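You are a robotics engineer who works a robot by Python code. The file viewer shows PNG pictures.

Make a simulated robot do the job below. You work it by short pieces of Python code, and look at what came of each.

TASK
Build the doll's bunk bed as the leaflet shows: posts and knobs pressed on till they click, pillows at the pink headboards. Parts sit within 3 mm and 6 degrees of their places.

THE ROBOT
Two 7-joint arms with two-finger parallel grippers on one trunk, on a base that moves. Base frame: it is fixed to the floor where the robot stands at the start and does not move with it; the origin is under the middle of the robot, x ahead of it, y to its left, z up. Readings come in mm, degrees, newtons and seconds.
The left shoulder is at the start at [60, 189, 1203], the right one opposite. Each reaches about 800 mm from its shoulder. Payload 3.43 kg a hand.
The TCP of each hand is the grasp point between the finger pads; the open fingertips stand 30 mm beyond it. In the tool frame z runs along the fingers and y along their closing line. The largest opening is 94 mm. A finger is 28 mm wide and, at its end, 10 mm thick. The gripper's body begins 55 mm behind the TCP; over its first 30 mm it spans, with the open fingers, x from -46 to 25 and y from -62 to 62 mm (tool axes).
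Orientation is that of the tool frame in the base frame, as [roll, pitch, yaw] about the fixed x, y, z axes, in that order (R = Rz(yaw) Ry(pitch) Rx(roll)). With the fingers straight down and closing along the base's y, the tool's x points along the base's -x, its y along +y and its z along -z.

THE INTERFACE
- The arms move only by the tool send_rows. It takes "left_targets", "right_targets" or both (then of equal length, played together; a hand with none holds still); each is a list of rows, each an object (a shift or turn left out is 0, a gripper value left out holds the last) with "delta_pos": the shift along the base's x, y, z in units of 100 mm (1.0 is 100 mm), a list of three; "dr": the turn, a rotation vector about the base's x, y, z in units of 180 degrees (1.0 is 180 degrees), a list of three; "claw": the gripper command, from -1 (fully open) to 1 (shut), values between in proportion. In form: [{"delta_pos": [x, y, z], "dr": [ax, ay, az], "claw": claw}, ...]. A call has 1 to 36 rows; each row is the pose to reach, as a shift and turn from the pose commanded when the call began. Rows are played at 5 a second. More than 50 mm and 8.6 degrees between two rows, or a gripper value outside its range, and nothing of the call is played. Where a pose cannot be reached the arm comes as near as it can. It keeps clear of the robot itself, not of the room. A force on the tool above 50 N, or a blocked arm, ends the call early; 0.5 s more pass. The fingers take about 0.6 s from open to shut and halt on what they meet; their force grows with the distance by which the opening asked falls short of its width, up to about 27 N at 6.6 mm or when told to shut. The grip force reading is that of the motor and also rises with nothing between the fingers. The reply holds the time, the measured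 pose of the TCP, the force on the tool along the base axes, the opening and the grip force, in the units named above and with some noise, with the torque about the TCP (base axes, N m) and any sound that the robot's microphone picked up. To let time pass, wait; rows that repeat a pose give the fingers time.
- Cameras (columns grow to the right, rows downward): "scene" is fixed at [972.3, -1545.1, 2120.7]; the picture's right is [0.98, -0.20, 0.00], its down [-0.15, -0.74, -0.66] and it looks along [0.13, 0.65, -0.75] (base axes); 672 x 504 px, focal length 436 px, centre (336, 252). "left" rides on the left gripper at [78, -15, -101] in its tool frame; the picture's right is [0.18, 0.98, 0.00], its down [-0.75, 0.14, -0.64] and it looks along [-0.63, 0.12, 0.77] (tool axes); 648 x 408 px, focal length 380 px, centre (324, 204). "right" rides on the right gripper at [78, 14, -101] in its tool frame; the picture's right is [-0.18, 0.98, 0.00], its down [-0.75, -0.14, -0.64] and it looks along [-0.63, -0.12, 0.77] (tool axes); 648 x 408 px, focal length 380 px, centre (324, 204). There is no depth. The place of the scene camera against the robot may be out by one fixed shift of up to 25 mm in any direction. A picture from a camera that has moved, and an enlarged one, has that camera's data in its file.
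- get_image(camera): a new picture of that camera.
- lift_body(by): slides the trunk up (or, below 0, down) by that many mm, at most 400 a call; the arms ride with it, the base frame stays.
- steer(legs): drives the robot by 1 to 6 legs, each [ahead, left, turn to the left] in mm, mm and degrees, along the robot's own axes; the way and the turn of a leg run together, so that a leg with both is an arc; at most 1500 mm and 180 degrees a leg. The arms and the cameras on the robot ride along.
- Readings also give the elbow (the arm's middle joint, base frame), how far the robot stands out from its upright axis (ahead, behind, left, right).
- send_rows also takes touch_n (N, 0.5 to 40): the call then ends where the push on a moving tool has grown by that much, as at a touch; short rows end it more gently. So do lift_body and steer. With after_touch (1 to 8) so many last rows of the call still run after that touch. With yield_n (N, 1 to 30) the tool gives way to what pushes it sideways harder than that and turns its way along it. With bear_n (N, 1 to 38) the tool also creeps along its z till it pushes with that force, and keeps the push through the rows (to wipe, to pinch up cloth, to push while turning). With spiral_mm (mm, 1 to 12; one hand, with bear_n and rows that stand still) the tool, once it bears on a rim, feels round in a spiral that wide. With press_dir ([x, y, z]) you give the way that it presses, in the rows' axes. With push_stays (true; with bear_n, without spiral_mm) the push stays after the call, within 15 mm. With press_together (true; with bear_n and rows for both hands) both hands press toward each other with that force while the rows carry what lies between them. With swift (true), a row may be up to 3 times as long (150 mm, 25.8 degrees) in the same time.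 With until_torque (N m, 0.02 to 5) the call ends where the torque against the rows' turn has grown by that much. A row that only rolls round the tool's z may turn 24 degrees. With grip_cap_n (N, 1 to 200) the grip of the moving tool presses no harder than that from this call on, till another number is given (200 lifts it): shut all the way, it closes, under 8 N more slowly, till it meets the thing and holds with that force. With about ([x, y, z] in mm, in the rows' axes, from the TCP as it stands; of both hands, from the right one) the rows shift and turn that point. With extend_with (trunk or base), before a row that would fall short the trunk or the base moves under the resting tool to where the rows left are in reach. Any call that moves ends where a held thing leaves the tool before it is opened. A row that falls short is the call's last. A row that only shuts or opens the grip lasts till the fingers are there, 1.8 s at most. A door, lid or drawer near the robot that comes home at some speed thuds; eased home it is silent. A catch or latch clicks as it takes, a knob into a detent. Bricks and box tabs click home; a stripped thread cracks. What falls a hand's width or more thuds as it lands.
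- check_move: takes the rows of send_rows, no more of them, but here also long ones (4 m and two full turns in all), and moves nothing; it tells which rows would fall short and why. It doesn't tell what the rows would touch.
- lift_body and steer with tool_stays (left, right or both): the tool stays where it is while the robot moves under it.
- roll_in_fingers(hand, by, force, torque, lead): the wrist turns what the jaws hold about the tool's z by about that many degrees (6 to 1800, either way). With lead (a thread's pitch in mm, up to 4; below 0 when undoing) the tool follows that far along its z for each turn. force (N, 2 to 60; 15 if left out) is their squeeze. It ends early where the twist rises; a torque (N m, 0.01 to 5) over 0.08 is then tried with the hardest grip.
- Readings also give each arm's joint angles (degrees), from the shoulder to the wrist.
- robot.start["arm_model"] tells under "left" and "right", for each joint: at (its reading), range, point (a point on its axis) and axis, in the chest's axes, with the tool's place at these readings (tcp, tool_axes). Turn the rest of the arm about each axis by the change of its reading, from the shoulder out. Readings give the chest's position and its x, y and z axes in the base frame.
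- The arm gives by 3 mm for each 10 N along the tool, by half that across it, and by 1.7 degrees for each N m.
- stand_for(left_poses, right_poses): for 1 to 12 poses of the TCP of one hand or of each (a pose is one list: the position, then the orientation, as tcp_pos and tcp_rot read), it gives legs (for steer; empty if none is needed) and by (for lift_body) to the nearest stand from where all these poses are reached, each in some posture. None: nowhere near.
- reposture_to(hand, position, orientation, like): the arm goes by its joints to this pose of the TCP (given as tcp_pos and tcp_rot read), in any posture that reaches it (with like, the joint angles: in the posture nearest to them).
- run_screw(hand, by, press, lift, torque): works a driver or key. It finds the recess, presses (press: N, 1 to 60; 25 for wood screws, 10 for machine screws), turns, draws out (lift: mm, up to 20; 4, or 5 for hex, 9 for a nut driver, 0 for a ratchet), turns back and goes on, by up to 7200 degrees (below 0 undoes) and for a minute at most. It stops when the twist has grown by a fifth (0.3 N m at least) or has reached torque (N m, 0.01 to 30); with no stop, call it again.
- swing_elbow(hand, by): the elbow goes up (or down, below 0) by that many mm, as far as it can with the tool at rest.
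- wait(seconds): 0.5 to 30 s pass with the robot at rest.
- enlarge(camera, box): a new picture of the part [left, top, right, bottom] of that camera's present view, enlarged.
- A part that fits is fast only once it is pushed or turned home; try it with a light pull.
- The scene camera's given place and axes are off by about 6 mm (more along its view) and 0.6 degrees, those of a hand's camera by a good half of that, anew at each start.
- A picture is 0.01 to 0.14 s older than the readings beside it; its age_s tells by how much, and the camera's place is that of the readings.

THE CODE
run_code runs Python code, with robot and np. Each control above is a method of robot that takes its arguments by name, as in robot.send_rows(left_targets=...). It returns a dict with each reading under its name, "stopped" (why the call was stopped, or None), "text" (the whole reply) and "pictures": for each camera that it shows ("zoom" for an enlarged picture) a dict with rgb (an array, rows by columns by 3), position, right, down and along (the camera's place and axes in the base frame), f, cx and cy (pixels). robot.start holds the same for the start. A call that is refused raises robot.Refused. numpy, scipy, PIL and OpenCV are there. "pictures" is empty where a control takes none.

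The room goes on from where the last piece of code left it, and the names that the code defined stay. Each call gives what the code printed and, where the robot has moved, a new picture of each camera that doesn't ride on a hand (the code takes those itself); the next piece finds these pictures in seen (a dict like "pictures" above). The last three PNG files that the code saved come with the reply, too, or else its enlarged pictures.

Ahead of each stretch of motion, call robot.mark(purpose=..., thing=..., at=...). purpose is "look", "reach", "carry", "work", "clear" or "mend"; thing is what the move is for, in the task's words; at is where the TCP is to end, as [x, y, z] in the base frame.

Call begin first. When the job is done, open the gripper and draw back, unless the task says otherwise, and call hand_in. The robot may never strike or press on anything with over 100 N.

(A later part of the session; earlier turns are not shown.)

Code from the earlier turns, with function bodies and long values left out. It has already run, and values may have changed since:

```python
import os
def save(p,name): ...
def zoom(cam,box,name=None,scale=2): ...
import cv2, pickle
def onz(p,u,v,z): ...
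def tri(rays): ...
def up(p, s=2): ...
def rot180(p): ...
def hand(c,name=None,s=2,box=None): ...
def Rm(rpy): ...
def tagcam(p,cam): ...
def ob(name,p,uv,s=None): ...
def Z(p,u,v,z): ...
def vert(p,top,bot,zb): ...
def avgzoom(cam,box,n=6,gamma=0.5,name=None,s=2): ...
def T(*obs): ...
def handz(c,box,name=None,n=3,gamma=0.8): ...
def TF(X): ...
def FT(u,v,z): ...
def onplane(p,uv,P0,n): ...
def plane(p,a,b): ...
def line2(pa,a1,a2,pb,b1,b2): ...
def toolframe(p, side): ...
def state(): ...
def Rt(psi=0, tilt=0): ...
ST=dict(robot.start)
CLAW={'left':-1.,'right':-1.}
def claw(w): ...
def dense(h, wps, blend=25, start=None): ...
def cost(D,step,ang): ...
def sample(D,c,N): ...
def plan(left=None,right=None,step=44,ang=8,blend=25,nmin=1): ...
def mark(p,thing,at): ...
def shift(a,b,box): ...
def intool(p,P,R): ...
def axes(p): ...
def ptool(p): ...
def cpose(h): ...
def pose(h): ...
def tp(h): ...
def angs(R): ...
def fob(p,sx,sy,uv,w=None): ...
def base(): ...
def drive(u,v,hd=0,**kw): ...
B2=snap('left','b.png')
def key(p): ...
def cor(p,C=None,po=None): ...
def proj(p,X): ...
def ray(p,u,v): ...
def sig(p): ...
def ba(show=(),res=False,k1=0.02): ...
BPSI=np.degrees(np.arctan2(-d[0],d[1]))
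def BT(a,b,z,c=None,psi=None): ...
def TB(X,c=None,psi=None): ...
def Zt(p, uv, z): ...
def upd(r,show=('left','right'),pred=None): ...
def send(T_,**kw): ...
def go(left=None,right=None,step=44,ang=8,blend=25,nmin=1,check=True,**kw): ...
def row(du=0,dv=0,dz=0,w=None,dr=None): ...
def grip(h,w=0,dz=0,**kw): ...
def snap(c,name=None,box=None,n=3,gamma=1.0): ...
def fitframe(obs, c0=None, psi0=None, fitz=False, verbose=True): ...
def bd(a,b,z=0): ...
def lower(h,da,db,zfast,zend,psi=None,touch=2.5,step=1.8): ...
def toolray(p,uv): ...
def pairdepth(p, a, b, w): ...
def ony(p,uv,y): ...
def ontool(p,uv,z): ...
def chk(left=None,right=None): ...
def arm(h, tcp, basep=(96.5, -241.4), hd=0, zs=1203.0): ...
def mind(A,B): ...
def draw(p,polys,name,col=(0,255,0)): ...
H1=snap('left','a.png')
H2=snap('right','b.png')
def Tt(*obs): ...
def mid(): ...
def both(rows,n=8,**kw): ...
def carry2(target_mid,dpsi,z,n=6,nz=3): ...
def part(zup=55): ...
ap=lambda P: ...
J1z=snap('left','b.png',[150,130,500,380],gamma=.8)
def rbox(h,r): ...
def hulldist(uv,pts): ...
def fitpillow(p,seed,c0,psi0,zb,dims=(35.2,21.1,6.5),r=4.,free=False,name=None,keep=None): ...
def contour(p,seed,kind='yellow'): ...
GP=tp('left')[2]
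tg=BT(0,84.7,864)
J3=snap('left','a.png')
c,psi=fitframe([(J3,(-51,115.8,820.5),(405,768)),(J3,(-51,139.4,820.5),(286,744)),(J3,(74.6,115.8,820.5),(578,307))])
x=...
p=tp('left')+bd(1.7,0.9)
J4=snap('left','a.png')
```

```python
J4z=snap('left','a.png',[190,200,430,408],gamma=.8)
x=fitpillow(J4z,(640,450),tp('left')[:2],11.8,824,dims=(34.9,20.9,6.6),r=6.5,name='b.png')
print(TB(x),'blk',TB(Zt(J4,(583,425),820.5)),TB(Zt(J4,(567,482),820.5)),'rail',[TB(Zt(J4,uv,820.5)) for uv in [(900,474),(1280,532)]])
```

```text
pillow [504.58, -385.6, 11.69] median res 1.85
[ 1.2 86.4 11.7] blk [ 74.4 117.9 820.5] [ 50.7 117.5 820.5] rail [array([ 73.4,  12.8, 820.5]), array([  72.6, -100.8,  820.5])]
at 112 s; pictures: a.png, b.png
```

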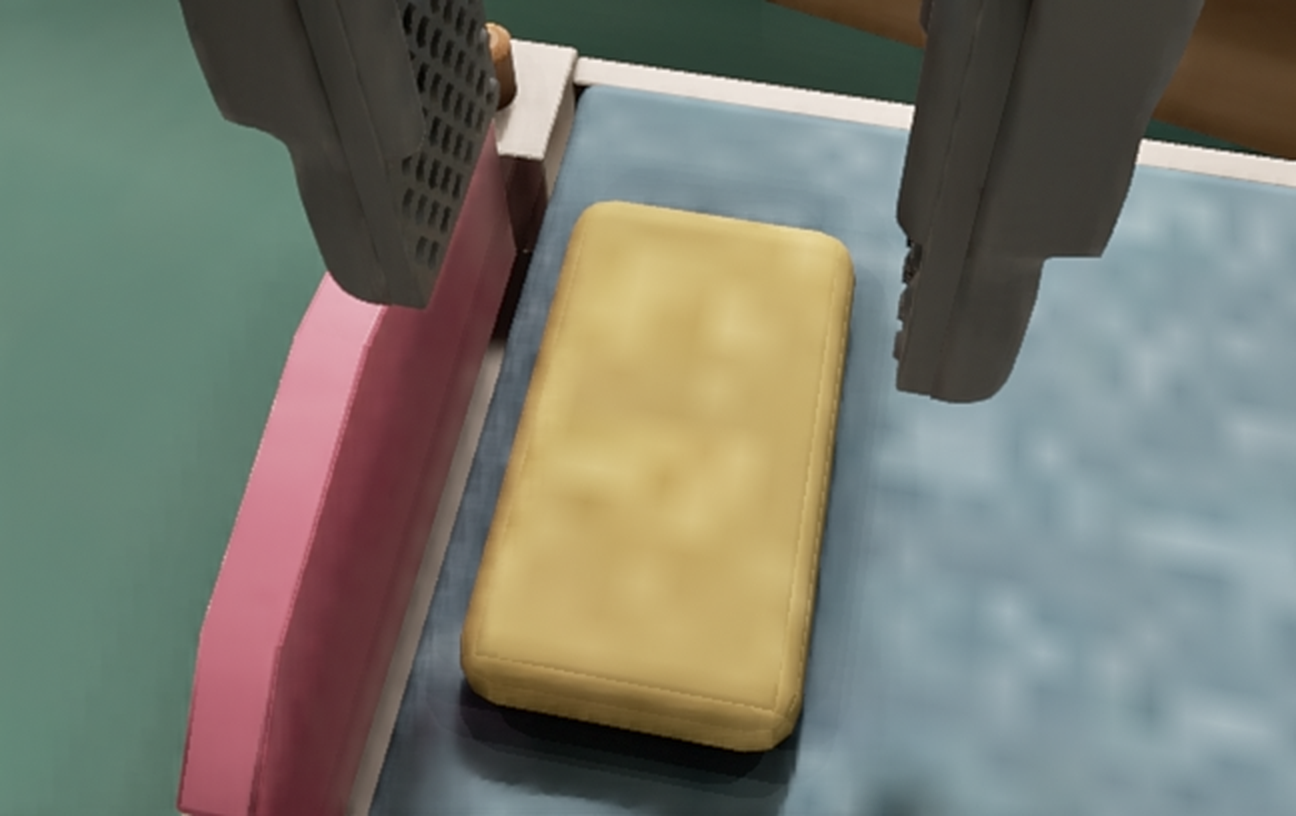

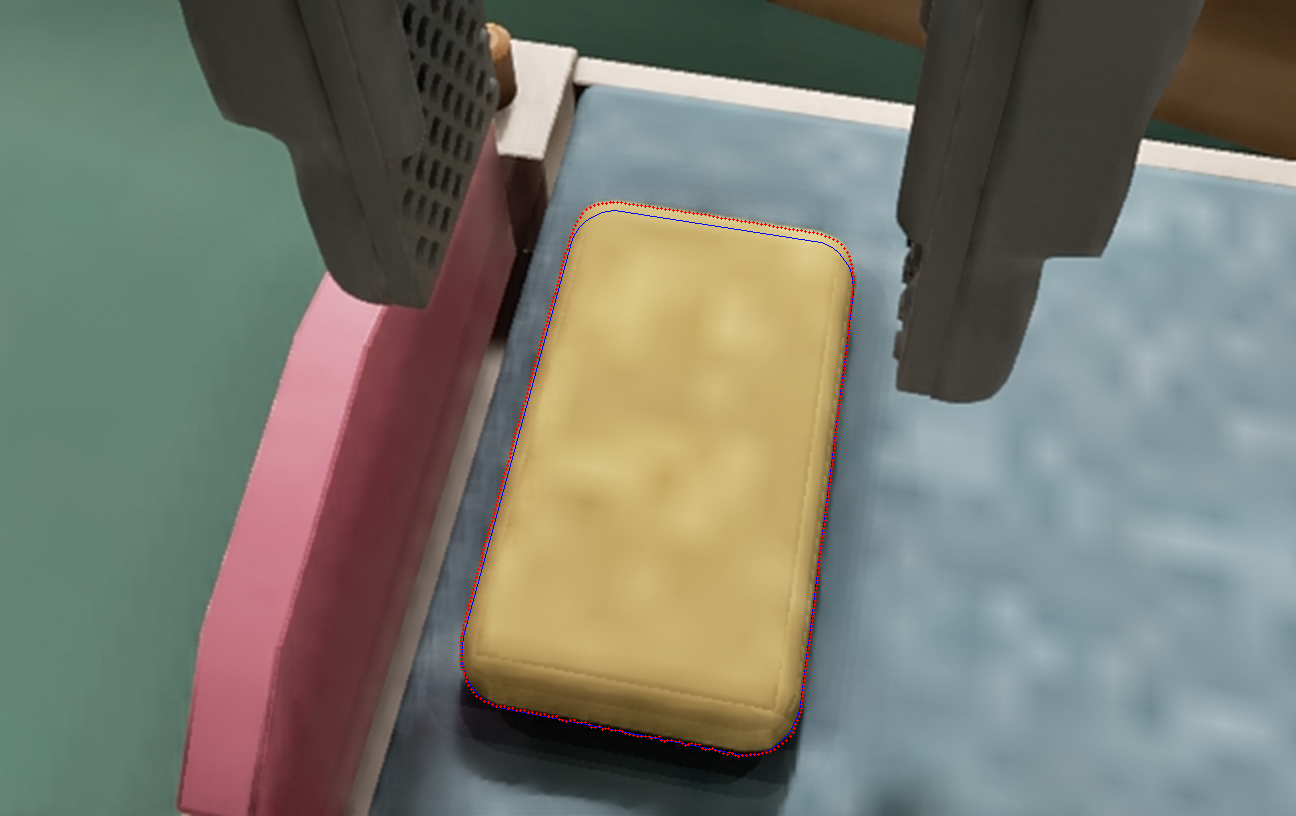

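```python
import inspect,time
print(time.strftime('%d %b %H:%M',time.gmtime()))
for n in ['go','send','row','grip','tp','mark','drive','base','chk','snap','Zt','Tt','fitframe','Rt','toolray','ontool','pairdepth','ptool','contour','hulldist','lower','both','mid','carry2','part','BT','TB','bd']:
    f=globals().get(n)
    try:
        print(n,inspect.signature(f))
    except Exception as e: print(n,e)
print(tp('left'),tp('right'),base())
p=snap('scene','s0')
```

```text
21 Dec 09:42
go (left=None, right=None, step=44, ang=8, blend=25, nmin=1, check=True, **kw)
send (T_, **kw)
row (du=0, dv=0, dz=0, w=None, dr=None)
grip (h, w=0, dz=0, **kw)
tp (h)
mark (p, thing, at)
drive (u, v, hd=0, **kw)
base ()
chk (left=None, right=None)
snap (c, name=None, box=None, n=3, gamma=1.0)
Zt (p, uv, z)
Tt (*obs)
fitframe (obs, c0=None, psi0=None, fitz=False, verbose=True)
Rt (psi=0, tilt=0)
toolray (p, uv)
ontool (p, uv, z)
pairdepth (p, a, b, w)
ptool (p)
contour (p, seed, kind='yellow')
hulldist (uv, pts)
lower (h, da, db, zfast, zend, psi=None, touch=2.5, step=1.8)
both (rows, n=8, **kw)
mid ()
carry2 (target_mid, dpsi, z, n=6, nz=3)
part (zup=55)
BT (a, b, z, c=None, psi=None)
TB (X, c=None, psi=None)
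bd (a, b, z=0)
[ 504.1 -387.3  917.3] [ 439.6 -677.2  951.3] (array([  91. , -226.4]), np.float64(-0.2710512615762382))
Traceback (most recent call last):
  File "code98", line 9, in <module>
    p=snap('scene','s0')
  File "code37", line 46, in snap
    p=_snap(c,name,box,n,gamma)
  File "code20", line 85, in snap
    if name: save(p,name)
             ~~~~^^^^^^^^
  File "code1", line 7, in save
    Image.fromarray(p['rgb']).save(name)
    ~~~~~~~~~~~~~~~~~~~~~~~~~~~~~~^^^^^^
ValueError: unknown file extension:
at 112 s; pictures: none, as the robot has not moved
```

```python
p=snap('scene','s0.png')
p1=snap('scene','s1.png',box=[168,170,252,233])
print(p.keys())
def prj(p,X):
    X=np.array(X,float)
    d=X-np.array(p['position']); 
    return np.array([p['cx']+p['f']*d@np.array(p['right'])/(d@np.array(p['along'])),p['cy']+p['f']*d@np.array(p['down'])/(d@np.array(p['along']))])
for X in [(438,383,850),(438,248,850),(700,-300,900),(520,-470,800),(725,268,790),(700,0,770)]:
    print(X,prj(p,FT(*X)))
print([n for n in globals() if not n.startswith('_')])
```

```text
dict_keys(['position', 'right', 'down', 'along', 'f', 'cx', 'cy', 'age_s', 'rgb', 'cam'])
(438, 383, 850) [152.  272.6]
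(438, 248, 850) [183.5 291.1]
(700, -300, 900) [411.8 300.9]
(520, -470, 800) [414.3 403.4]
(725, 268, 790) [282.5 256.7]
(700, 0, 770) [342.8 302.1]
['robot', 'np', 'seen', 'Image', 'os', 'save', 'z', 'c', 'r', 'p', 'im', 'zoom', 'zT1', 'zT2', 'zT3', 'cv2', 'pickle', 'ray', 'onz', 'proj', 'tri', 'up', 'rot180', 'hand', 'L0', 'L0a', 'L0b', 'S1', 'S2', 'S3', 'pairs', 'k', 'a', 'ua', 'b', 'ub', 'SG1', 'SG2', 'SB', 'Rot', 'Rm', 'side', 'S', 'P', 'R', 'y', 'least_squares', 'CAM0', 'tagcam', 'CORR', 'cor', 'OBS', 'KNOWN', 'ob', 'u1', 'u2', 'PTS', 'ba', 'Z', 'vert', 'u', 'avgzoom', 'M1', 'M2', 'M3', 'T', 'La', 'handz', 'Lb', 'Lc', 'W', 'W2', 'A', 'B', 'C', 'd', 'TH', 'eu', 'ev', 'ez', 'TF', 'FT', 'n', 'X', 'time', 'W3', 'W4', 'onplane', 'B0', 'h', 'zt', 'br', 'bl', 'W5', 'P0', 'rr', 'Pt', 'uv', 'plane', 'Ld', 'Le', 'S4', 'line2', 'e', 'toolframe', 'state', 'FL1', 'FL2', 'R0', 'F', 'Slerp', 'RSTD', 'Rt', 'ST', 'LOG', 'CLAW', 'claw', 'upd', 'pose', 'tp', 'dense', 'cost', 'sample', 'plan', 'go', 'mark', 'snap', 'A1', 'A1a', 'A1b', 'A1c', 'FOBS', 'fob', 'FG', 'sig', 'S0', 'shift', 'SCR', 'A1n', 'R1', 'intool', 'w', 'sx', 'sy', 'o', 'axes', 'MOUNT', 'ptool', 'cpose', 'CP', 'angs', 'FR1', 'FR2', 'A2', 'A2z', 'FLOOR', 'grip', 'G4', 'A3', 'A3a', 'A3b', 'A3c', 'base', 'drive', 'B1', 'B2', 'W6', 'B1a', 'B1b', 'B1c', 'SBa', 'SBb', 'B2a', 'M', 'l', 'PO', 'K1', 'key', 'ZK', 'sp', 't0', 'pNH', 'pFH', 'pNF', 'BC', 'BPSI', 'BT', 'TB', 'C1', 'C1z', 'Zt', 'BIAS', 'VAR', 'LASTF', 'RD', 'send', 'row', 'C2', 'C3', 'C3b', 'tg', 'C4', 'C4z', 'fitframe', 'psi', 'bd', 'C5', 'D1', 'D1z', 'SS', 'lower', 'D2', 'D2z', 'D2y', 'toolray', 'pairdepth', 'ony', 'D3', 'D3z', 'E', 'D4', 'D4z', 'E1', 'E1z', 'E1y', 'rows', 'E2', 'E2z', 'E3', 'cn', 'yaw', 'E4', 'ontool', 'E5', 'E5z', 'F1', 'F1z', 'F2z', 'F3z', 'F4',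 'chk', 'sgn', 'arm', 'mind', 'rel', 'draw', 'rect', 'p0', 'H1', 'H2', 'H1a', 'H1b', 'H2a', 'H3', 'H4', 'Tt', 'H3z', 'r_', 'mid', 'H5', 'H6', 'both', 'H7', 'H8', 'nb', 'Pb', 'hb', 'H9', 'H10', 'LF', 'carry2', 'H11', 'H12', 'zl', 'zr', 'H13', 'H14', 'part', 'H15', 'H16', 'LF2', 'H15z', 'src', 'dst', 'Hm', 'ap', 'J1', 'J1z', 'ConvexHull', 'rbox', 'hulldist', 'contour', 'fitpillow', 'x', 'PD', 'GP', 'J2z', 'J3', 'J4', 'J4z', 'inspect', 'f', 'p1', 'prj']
at 112 s; pictures: s0.png, s1.png
```

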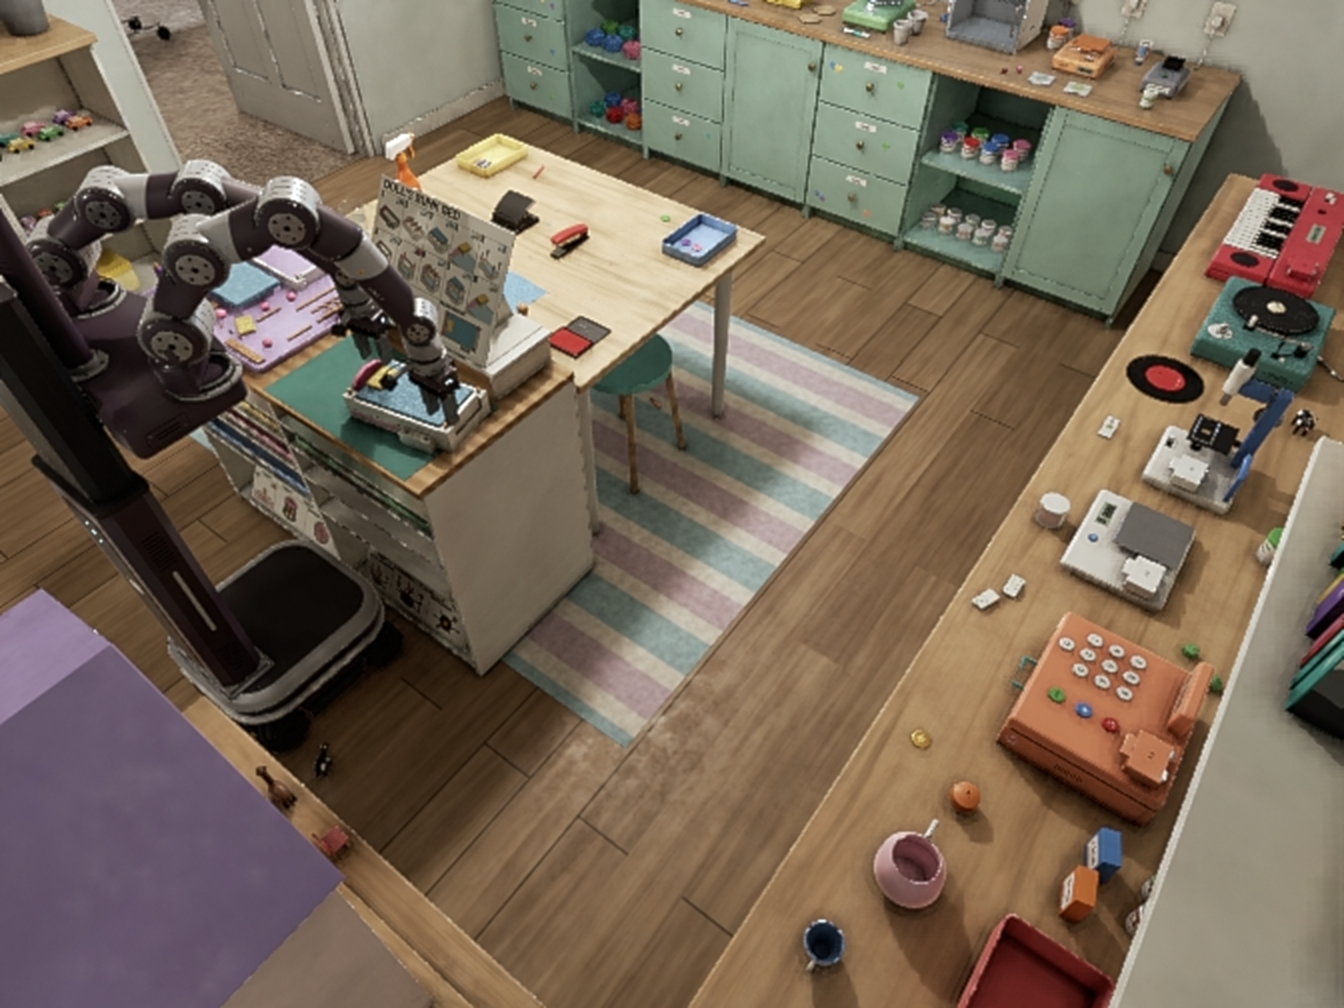

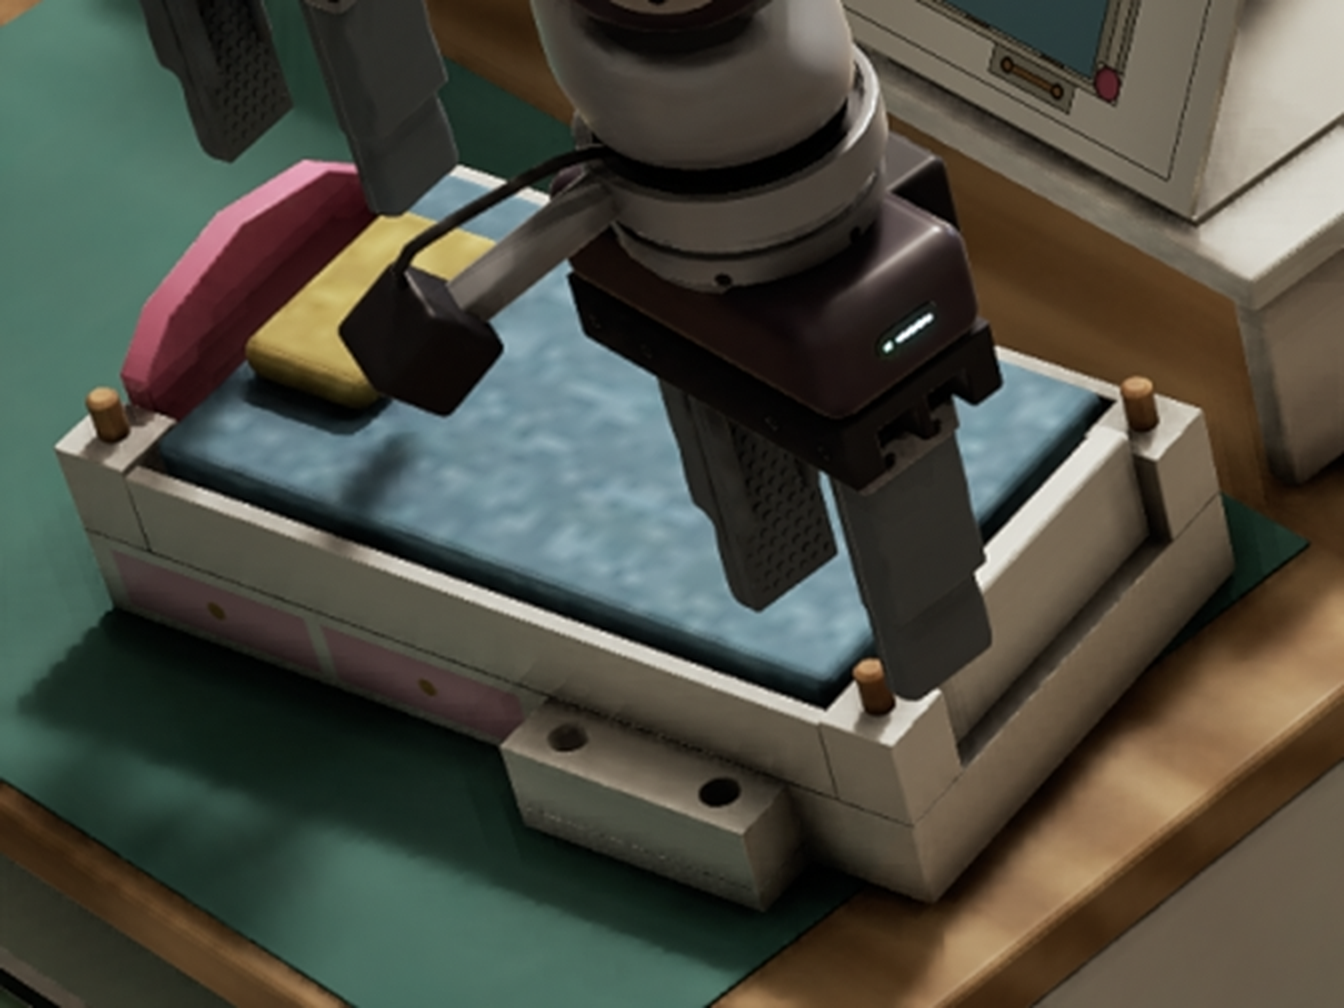

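```python
import glob
fs=sorted(glob.glob('*.png'),key=os.path.getmtime)
print(os.getcwd(),fs)
for n in ['A1','A1a','A1b','A2','A3','B1','B2','B1a','B1b','B1c','B2a','C1','D1','E1','H1','H2','H3','H4','H5','J1']:
    q=globals().get(n)
    if isinstance(q,dict) and 'position' in q: print(n,q.get('cam'),TF(np.array(q['position'])).round(0),q['rgb'].shape,round(q['f']))
p2=snap('scene','s2.png',box=[180,80,270,190])
p3=snap('scene','s3.png',box=[90,105,185,190])
```

```text
/workdir/runs/start0 ['tray.png', 'bed.png', 'left.png', 'right.png', 'leaf.png', 'c.png', 'a.png', 'b.png', 's0.png', 's1.png']
A1 left [629.  93. 982.] (816, 1296, 3) 759
A1a left [629.  93. 982.] (816, 1296, 3) 2732
A1b left [629.  93. 982.] (816, 1296, 3) 2212
A2 left [630.  91. 906.] (816, 1296, 3) 759
A3 left [ 561.   87. 1030.] (816, 1296, 3) 759
B1 right [ 337. -371. 1122.] (816, 1296, 3) 759
B2 left [ 448.  200. 1029.] (816, 1296, 3) 759
B1a right [ 337. -371. 1122.] (816, 1296, 3) 2236
B1b right [ 337. -371. 1122.] (816, 1296, 3) 2624
B1c right [ 337. -371. 1122.] (816, 1296, 3) 2294
B2a left [ 448.  200. 1029.] (816, 1296, 3) 1389
C1 right [410. -41. 926.] (816, 1296, 3) 759
D1 left [ 411. -511.  957.] (816, 1296, 3) 759
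E1 left [570. -69. 921.] (816, 1296, 3) 759
H1 left [ 389.  256. 1031.] (816, 1296, 3) 759
H2 right [ 650.  341. 1032.] (816, 1296, 3) 759
H3 left [390. 283. 952.] (816, 1296, 3) 759
H4 right [645. 373. 950.] (816, 1296, 3) 759
H5 left [396. 280. 932.] (816, 1296, 3) 759
J1 left [581. -21. 940.] (816, 1296, 3) 759
at 112 s; pictures: s2.png, s3.png
```

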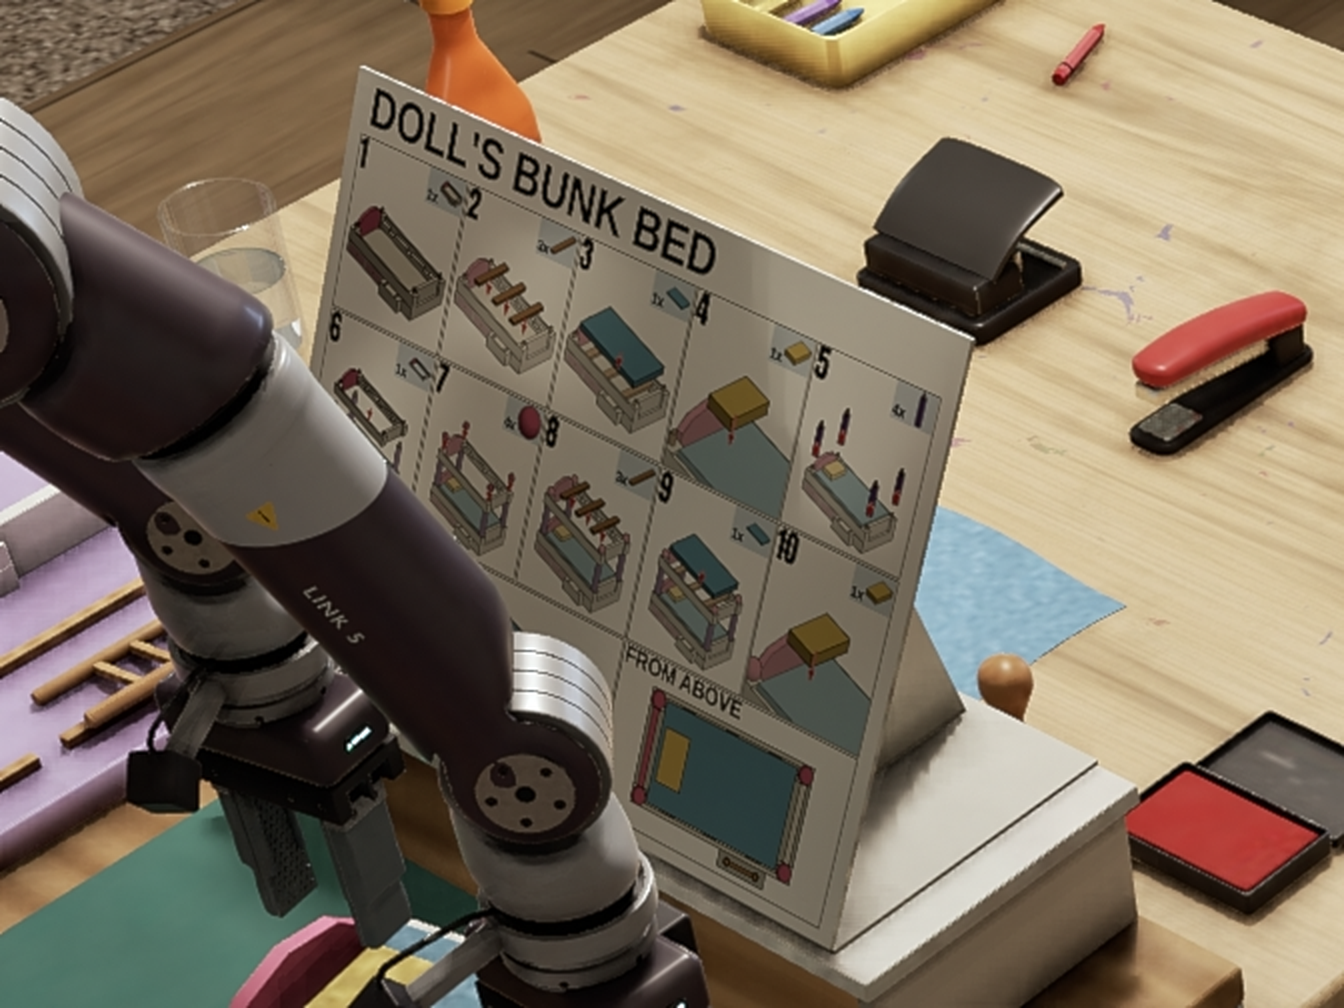

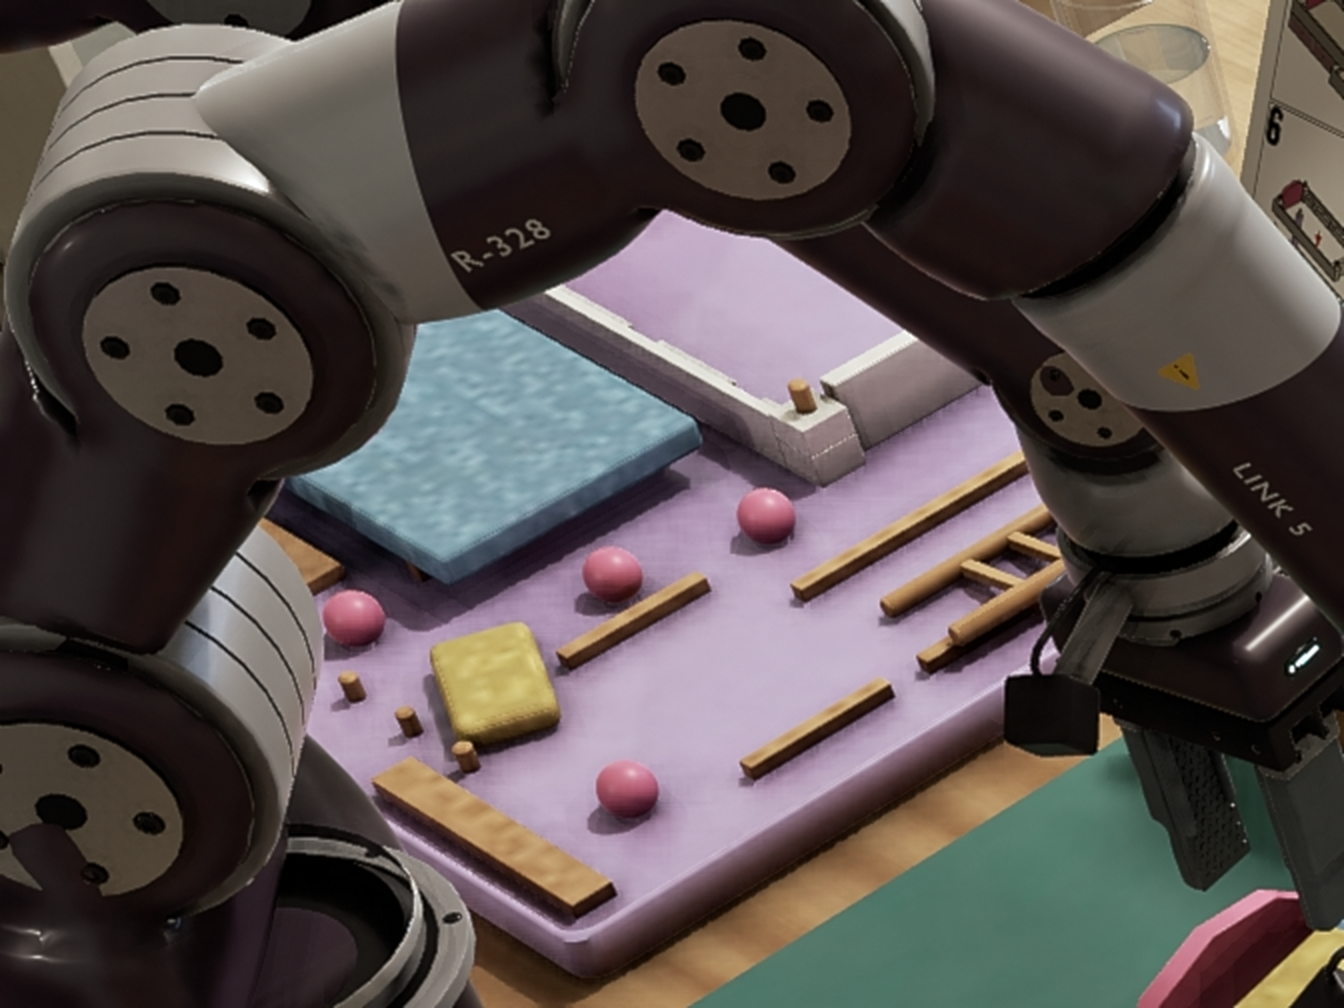

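```python
save(B2,'a.png'); save(H1,'b.png'); save(H2,'c.png')
for n,v in list(globals().items()):
    if isinstance(v,dict) and 'position' in v and 'rgb' in v: print(n,v.get('cam'),TF(np.array(v['position'])).round(0),v['rgb'].shape,round(v['f']),end=' | ')
```

```text
p scene [ -321. -1797.  2121.] (1008, 1344, 3) 871 | zT1 None [ -321. -1797.  2121.] (504, 672, 3) 4877 | zT2 None [ -321. -1797.  2121.] (504, 672, 3) 4877 | zT3 None [ -321. -1797.  2121.] (504, 672, 3) 4877 | L0 left [ 446.  249. 1092.] (816, 1296, 3) 759 | L0a left [ 446.  249. 1092.] (816, 1296, 3) 1518 | L0b left [ 446.  249. 1092.] (816, 1296, 3) 1075 | S1 scene [ -321. -1797.  2121.] (1008, 1344, 3) 9755 | S2 scene [ -321. -1797.  2121.] (1008, 1344, 3) 9755 | S3 scene [ -321. -1797.  2121.] (1008, 1344, 3) 9755 | SG1 scene [ -321. -1797.  2121.] (1008, 1344, 3) 9755 | SG2 scene [ -321. -1797.  2121.] (1008, 1344, 3) 9755 | SB scene [ -321. -1797.  2121.] (1008, 1344, 3) 6968 | S scene [ -321. -1797.  2121.] (1008, 1344, 3) 9755 | M1 scene [ -321. -1797.  2121.] (1008, 1344, 3) 13935 | M2 scene [ -321. -1797.  2121.] (1008, 1344, 3) 13935 | M3 scene [ -321. -1797.  2121.] (1008, 1344, 3) 9755 | La left [ 446.  249. 1092.] (816, 1296, 3) 3513 | Lb left [ 446.  249. 1092.] (816, 1296, 3) 3513 | Lc left [ 446.  249. 1092.] (816, 1296, 3) 3160 | W scene [ -321. -1797.  2121.] (504, 672, 3) 436 | W2 scene [ -321. -1797.  2121.] (1008, 1344, 3) 1463 | W3 scene [ -321. -1797.  2121.] (1008, 1344, 3) 2926 | W4 scene [ -321. -1797.  2121.] (1008, 1344, 3) 3135 | W5 scene [ -321. -1797.  2121.] (1008, 1344, 3) 5853 | Ld left [ 446.  249. 1092.] (816, 1296, 3) 3097 | Le left [ 446.  249. 1092.] (816, 1296, 3) 3160 | S4 scene [ -321. -1797.  2121.] (1008, 1344, 3) 13935 | FL1 left [ 446.  249. 1092.] (816, 1296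, 3) 3441 | FL2 left [ 446.  249. 1092.] (816, 1296, 3) 3441 | R0 right [  93. -257. 1123.] (816, 1296, 3) 759 | F left [ 446.  249. 1092.] (816, 1296, 3) 3441 | A1 left [629.  93. 982.] (816, 1296, 3) 759 | A1a left [629.  93. 982.] (816, 1296, 3) 2732 | A1b left [629.  93. 982.] (816, 1296, 3) 2212 | A1c left [629.  93. 982.] (816, 1296, 3) 1604 | A1n left [629.  93. 982.] (816, 1296, 3) 759 | R1 right [  93. -257. 1123.] (816, 1296, 3) 759 | FR1 right [  93. -257. 1123.] (816, 1296, 3) 3441 | FR2 right [  93. -257. 1123.] (816, 1296, 3) 3441 | A2 left [630.  91. 906.] (816, 1296, 3) 759 | A2z left [630.  91. 906.] (816, 1296, 3) 2049 | A3 left [ 561.   87. 1030.] (816, 1296, 3) 759 | A3a left [ 561.   87. 1030.] (816, 1296, 3) 1358 | A3b left [ 561.   87. 1030.] (816, 1296, 3) 1346 | A3c left [ 561.   87. 1030.] (816, 1296, 3) 2092 | B1 right [ 337. -371. 1122.] (816, 1296, 3) 759 | B2 left [ 448.  200. 1029.] (816, 1296, 3) 759 | W6 scene [ -321. -1797.  2121.] (1008, 1344, 3) 2926 | B1a right [ 337. -371. 1122.] (816, 1296, 3) 2236 | B1b right [ 337. -371. 1122.] (816, 1296, 3) 2624 | B1c right [ 337. -371. 1122.] (816, 1296, 3) 2294 | SBa scene [ -321. -1797.  2121.] (1008, 1344, 3) 12193 | SBb scene [ -321. -1797.  2121.] (1008, 1344, 3) 11256 | B2a left [ 448.  200. 1029.] (816, 1296, 3) 1389 | C1 right [410. -41. 926.] (816, 1296, 3) 759 | C1z right [410. -41. 926.] (816, 1296, 3) 1604 | C2 right [409. -24. 906.] (816, 1296, 3) 1489 | C3 right [409. -29. 906.] (816, 1296, 3) 1489 | C3b right [408. -30. 899.] (816, 1296, 3) 1489 | C4 right [ 420. -551.  960.] (816, 1296, 3) 759 | C4z right [ 420. -551.  960.] (816, 1296, 3) 1604 | C5 right [ 418. -554.  933.] (816, 1296, 3) 1114 | D1 left [ 411. -511.  957.] (816, 1296, 3) 759 | D1z left [ 411. -511.  957.] (816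, 1296, 3) 1604 | SS scene [ -321. -1797.  2121.] (1008, 1344, 3) 6968 | D2 left [ 411. -507.  946.] (816, 1296, 3) 759 | D2z left [ 411. -507.  946.] (816, 1296, 3) 2212 | D2y left [ 411. -507.  946.] (816, 1296, 3) 2580 | D3 left [ 412. -507.  935.] (816, 1296, 3) 759 | D3z left [ 412. -509.  930.] (816, 1296, 3) 2212 | D4 left [ 401. -468. 1016.] (816, 1296, 3) 759 | D4z left [ 401. -468. 1016.] (816, 1296, 3) 2459 | E1 left [570. -69. 921.] (816, 1296, 3) 759 | E1z left [570. -69. 921.] (816, 1296, 3) 1604 | E1y left [570. -69. 921.] (816, 1296, 3) 1489 | E2 left [512. -56. 905.] (816, 1296, 3) 759 | E2z left [512. -56. 905.] (816, 1296, 3) 1769 | E3 left [504. -55. 904.] (816, 1296, 3) 759 | E4 left [506. -62. 905.] (816, 1296, 3) 1376 | E5 left [506. -61. 899.] (816, 1296, 3) 1376 | E5z left [506. -63. 905.] (816, 1296, 3) 2693 | F1 left [ 393. -431.  954.] (816, 1296, 3) 759 | F1z left [ 393. -431.  954.] (816, 1296, 3) 1604 | F2z left [ 396. -435.  954.] (816, 1296, 3) 1604 | F3z left [ 396. -435.  934.] (816, 1296, 3) 1604 | F4 left [ 395. -435. 1007.] (816, 1296, 3) 759 | p0 scene [ -321. -1797.  2121.] (1700, 1000, 3) 2178 | H1 left [ 389.  256. 1031.] (816, 1296, 3) 759 | H2 right [ 650.  341. 1032.] (816, 1296, 3) 759 | H1a left [ 389.  256. 1031.] (816, 1296, 3) 1960 | H1b left [ 389.  256. 1031.] (816, 1296, 3) 1960 | H2a right [ 650.  341. 1032.] (816, 1296, 3) 1301 | H3 left [390. 283. 952.] (816, 1296, 3) 759 | H4 right [645. 373. 950.] (816, 1296, 3) 759 | H3z left [390. 283. 952.] (816, 1296, 3) 2382 | H5 left [396. 280. 932.] (816, 1296, 3) 759 | H6 right [641. 372. 932.] (816, 1296, 3) 759 | H7 left [ 397.  280. 1006.] (816, 1296, 3) 759 | H8 right [ 642.  373. 1007.] (816, 1296, 3) 759 | H9 left [ 388. -423. 1007.] (816, 1296, 3) 759 | H10 right [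 630. -327. 1007.] (816, 1296, 3) 759 | LF right [ 630. -327. 1007.] (816, 1296, 3) 2382 | H11 left [ 366. -497.  977.] (816, 1296, 3) 759 | H12 right [ 586. -356.  976.] (816, 1296, 3) 759 | H13 left [ 366. -497.  954.] (816, 1296, 3) 759 | H14 right [ 586. -357.  953.] (816, 1296, 3) 759 | H15 left [ 359. -497. 1008.] (816, 1296, 3) 759 | H16 right [ 597. -356. 1006.] (816, 1296, 3) 759 | LF2 right [ 597. -356. 1006.] (816, 1296, 3) 1769 | H15z left [ 359. -497. 1008.] (816, 1296, 3) 1822 | J1 left [581. -21. 940.] (816, 1296, 3) 759 | J1z left [581. -21. 940.] (816, 1296, 3) 1239 | J2z left [585. -14. 900.] (816, 1296, 3) 1239 | J3 left [ 430. -418.  965.] (816, 1296, 3) 759 | J4 left [ 430. -417. 1018.] (816, 1296, 3) 759 | J4z left [ 430. -417. 1018.] (816, 1296, 3) 1489 | p1 scene [ -321. -1797.  2121.] (1008, 1344, 3) 6968 | q left [581. -21. 940.] (816, 1296, 3) 759 | p2 scene [ -321. -1797.  2121.] (1008, 1344, 3) 3991 | p3 scene [ -321. -1797.  2121.] (1008, 1344, 3) 5164 |
at 112 s; pictures: a.png, b.png, c.png
```

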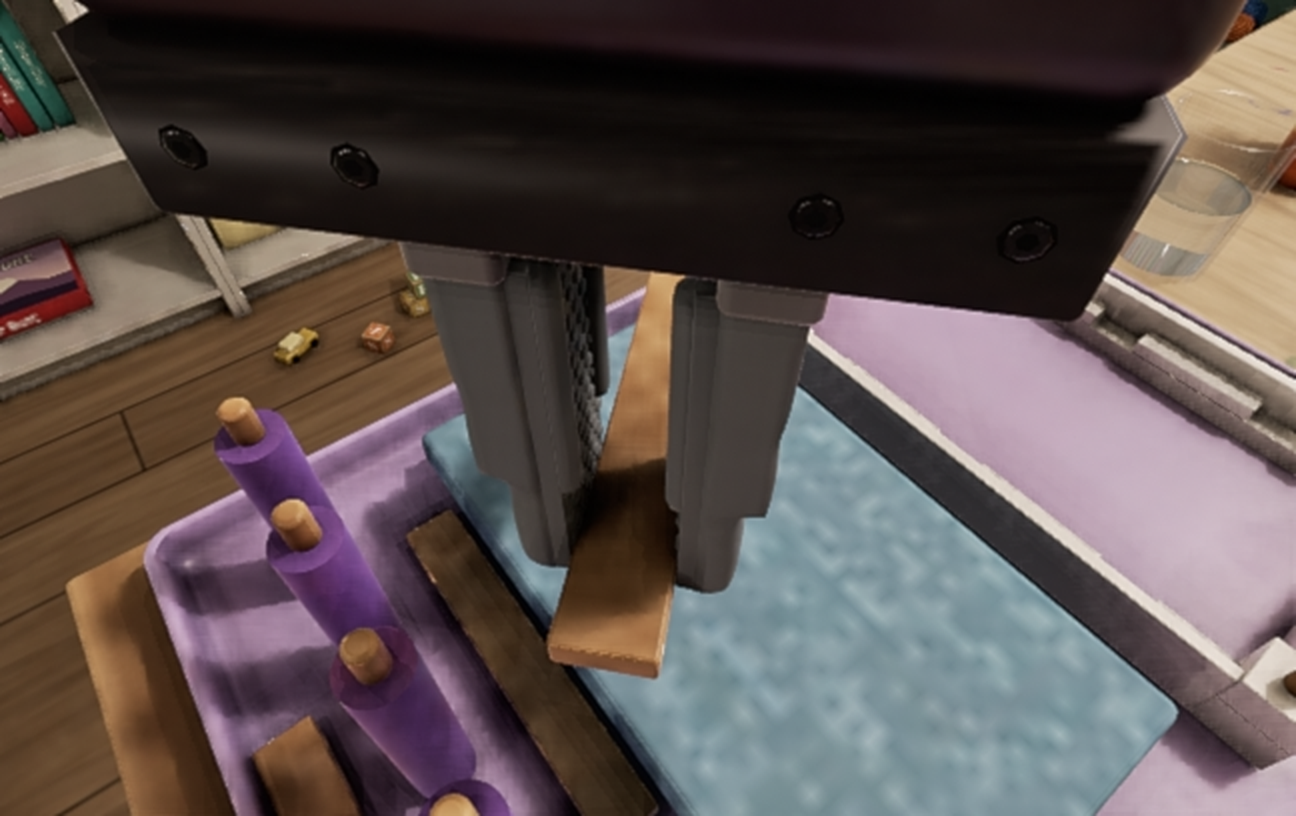

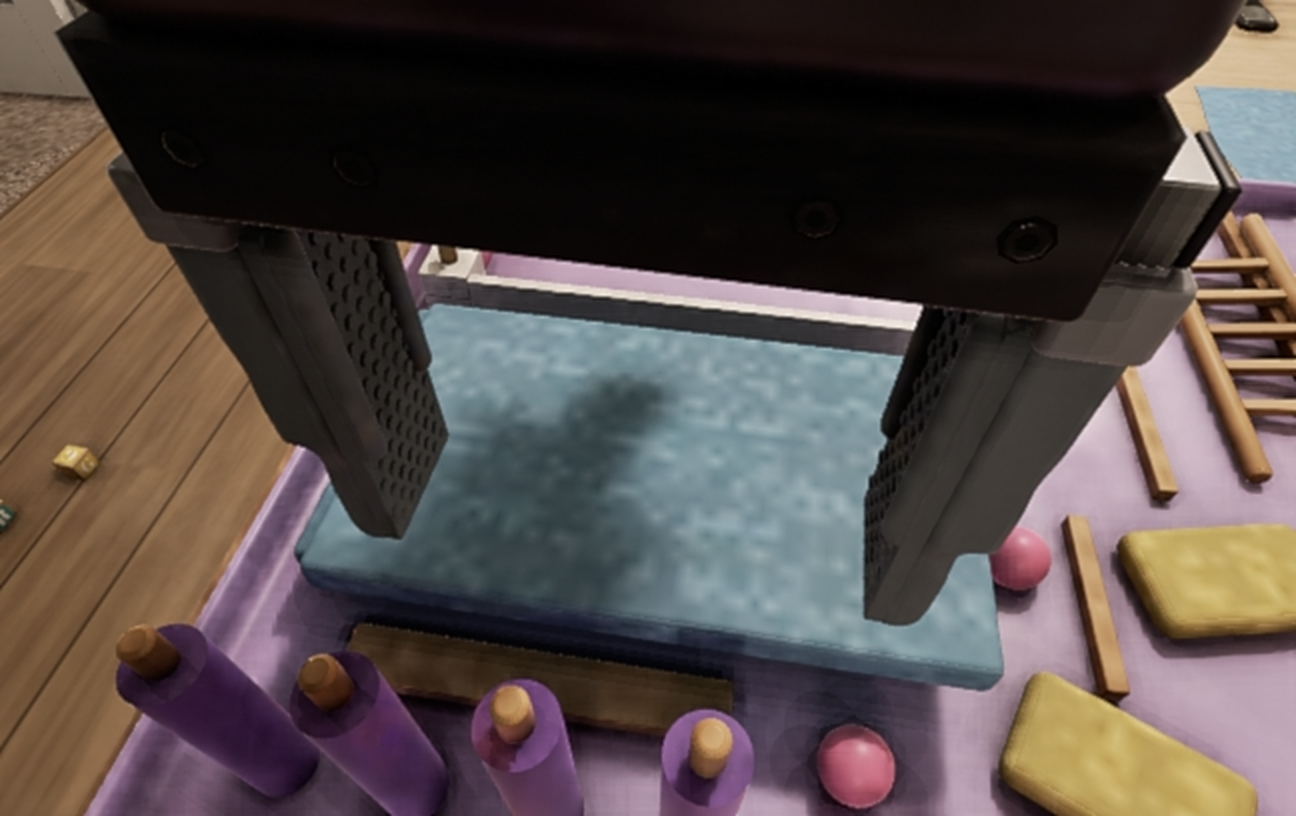

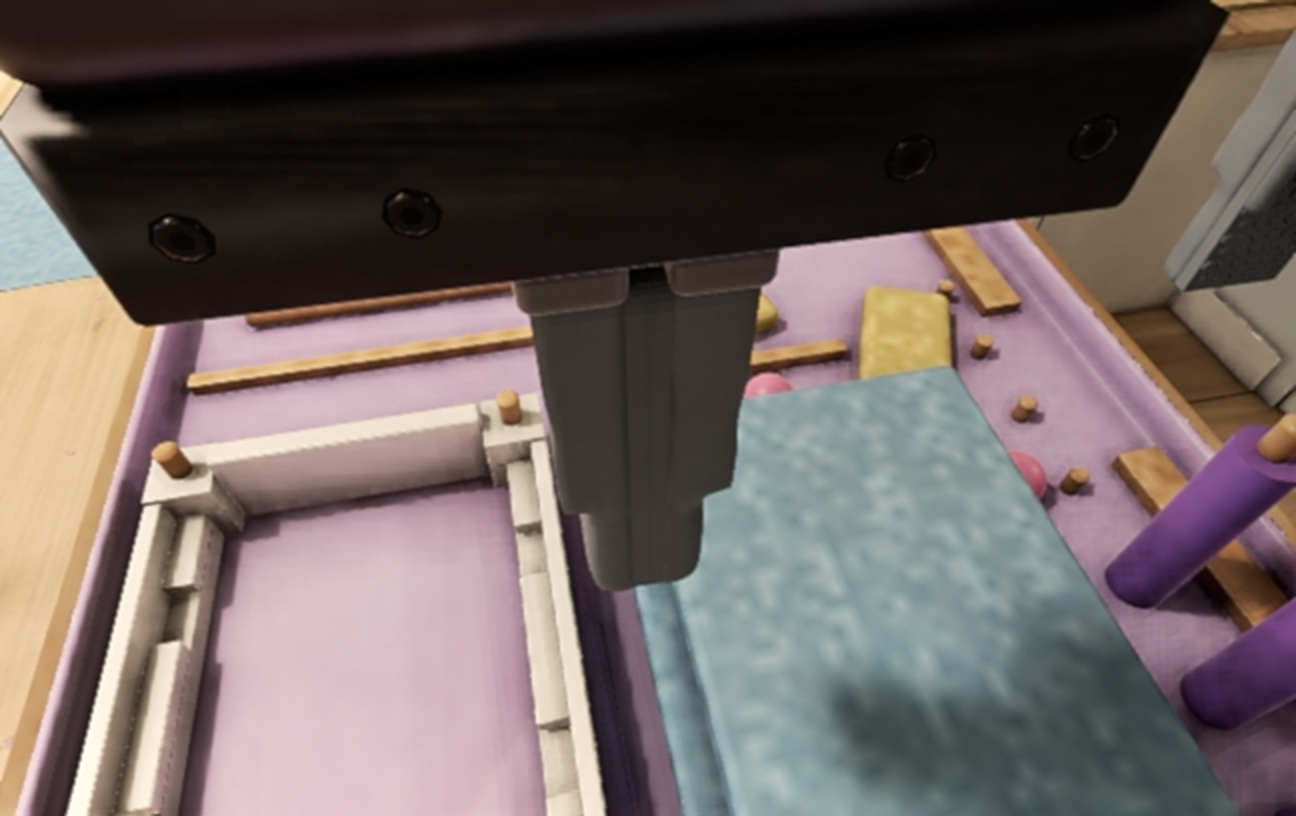

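```python
b0,h0=base()
DV=40-b0[1]
mark('reach','posts',(438.4,248.3,925))
r=go(left=[((490,-300,945),Rt(0),44),((438.4,383.5+22-DV,930),Rt(-60),44)],
     right=[((438.4,248.3-DV,925),Rt(60),44)])
print(ST['stopped'],tp('left'),tp('right'))
drive(92,48,0)
print(ST['stopped'],base(),tp('left'),tp('right'))
K2=snap('right','a.png'); K3=snap('left','b.png')
```

```text
t=116.5 stopped= 
left: T[438.  138.  928.9] (meas[-0. -0. -0.]) ang[0.04, -0.09, -59.84] w44.1 g0.1 F[-0.6 -0.7 -0.2] M[-0.01, -0.04, 0.0]
right: T[440.1 -14.6 925.9] (meas[0.  0.1 0. ]) ang[0.11, 0.02, 59.95] w44.6 g0.0 F[ 0.   0.  -0.1] M[0.01, 0.01, 0.02]
None [438.  138.  928.9] [440.1 -14.6 925.9]
t=119.0 stopped= 
left: T[438.  414.3 928. ] (meas[0. 0. 0.]) ang[-0.05, -0.13, -59.31] w44.1 g0.1 F[ 0.3  0.2 -0.6] M[-0.0, 0.01, -0.02]
right: T[440.2 261.6 925.8] (meas[0. 0. 0.]) ang[0.0, 0.13, 60.36] w44.6 g0.0 F[ 0.5  0.1 -0.5] M[-0.01, -0.04, 0.02]
base (array([90.8, 52.4]), np.float64(0.0981736370613584)) [29.1, 100.0, 42.2]
None (array([90.8, 52.4]), np.float64(0.0981736370613584)) [438.  414.3 928. ] [440.2 261.6 925.8]
at 119 s; pictures: scene, a.png, b.png
```

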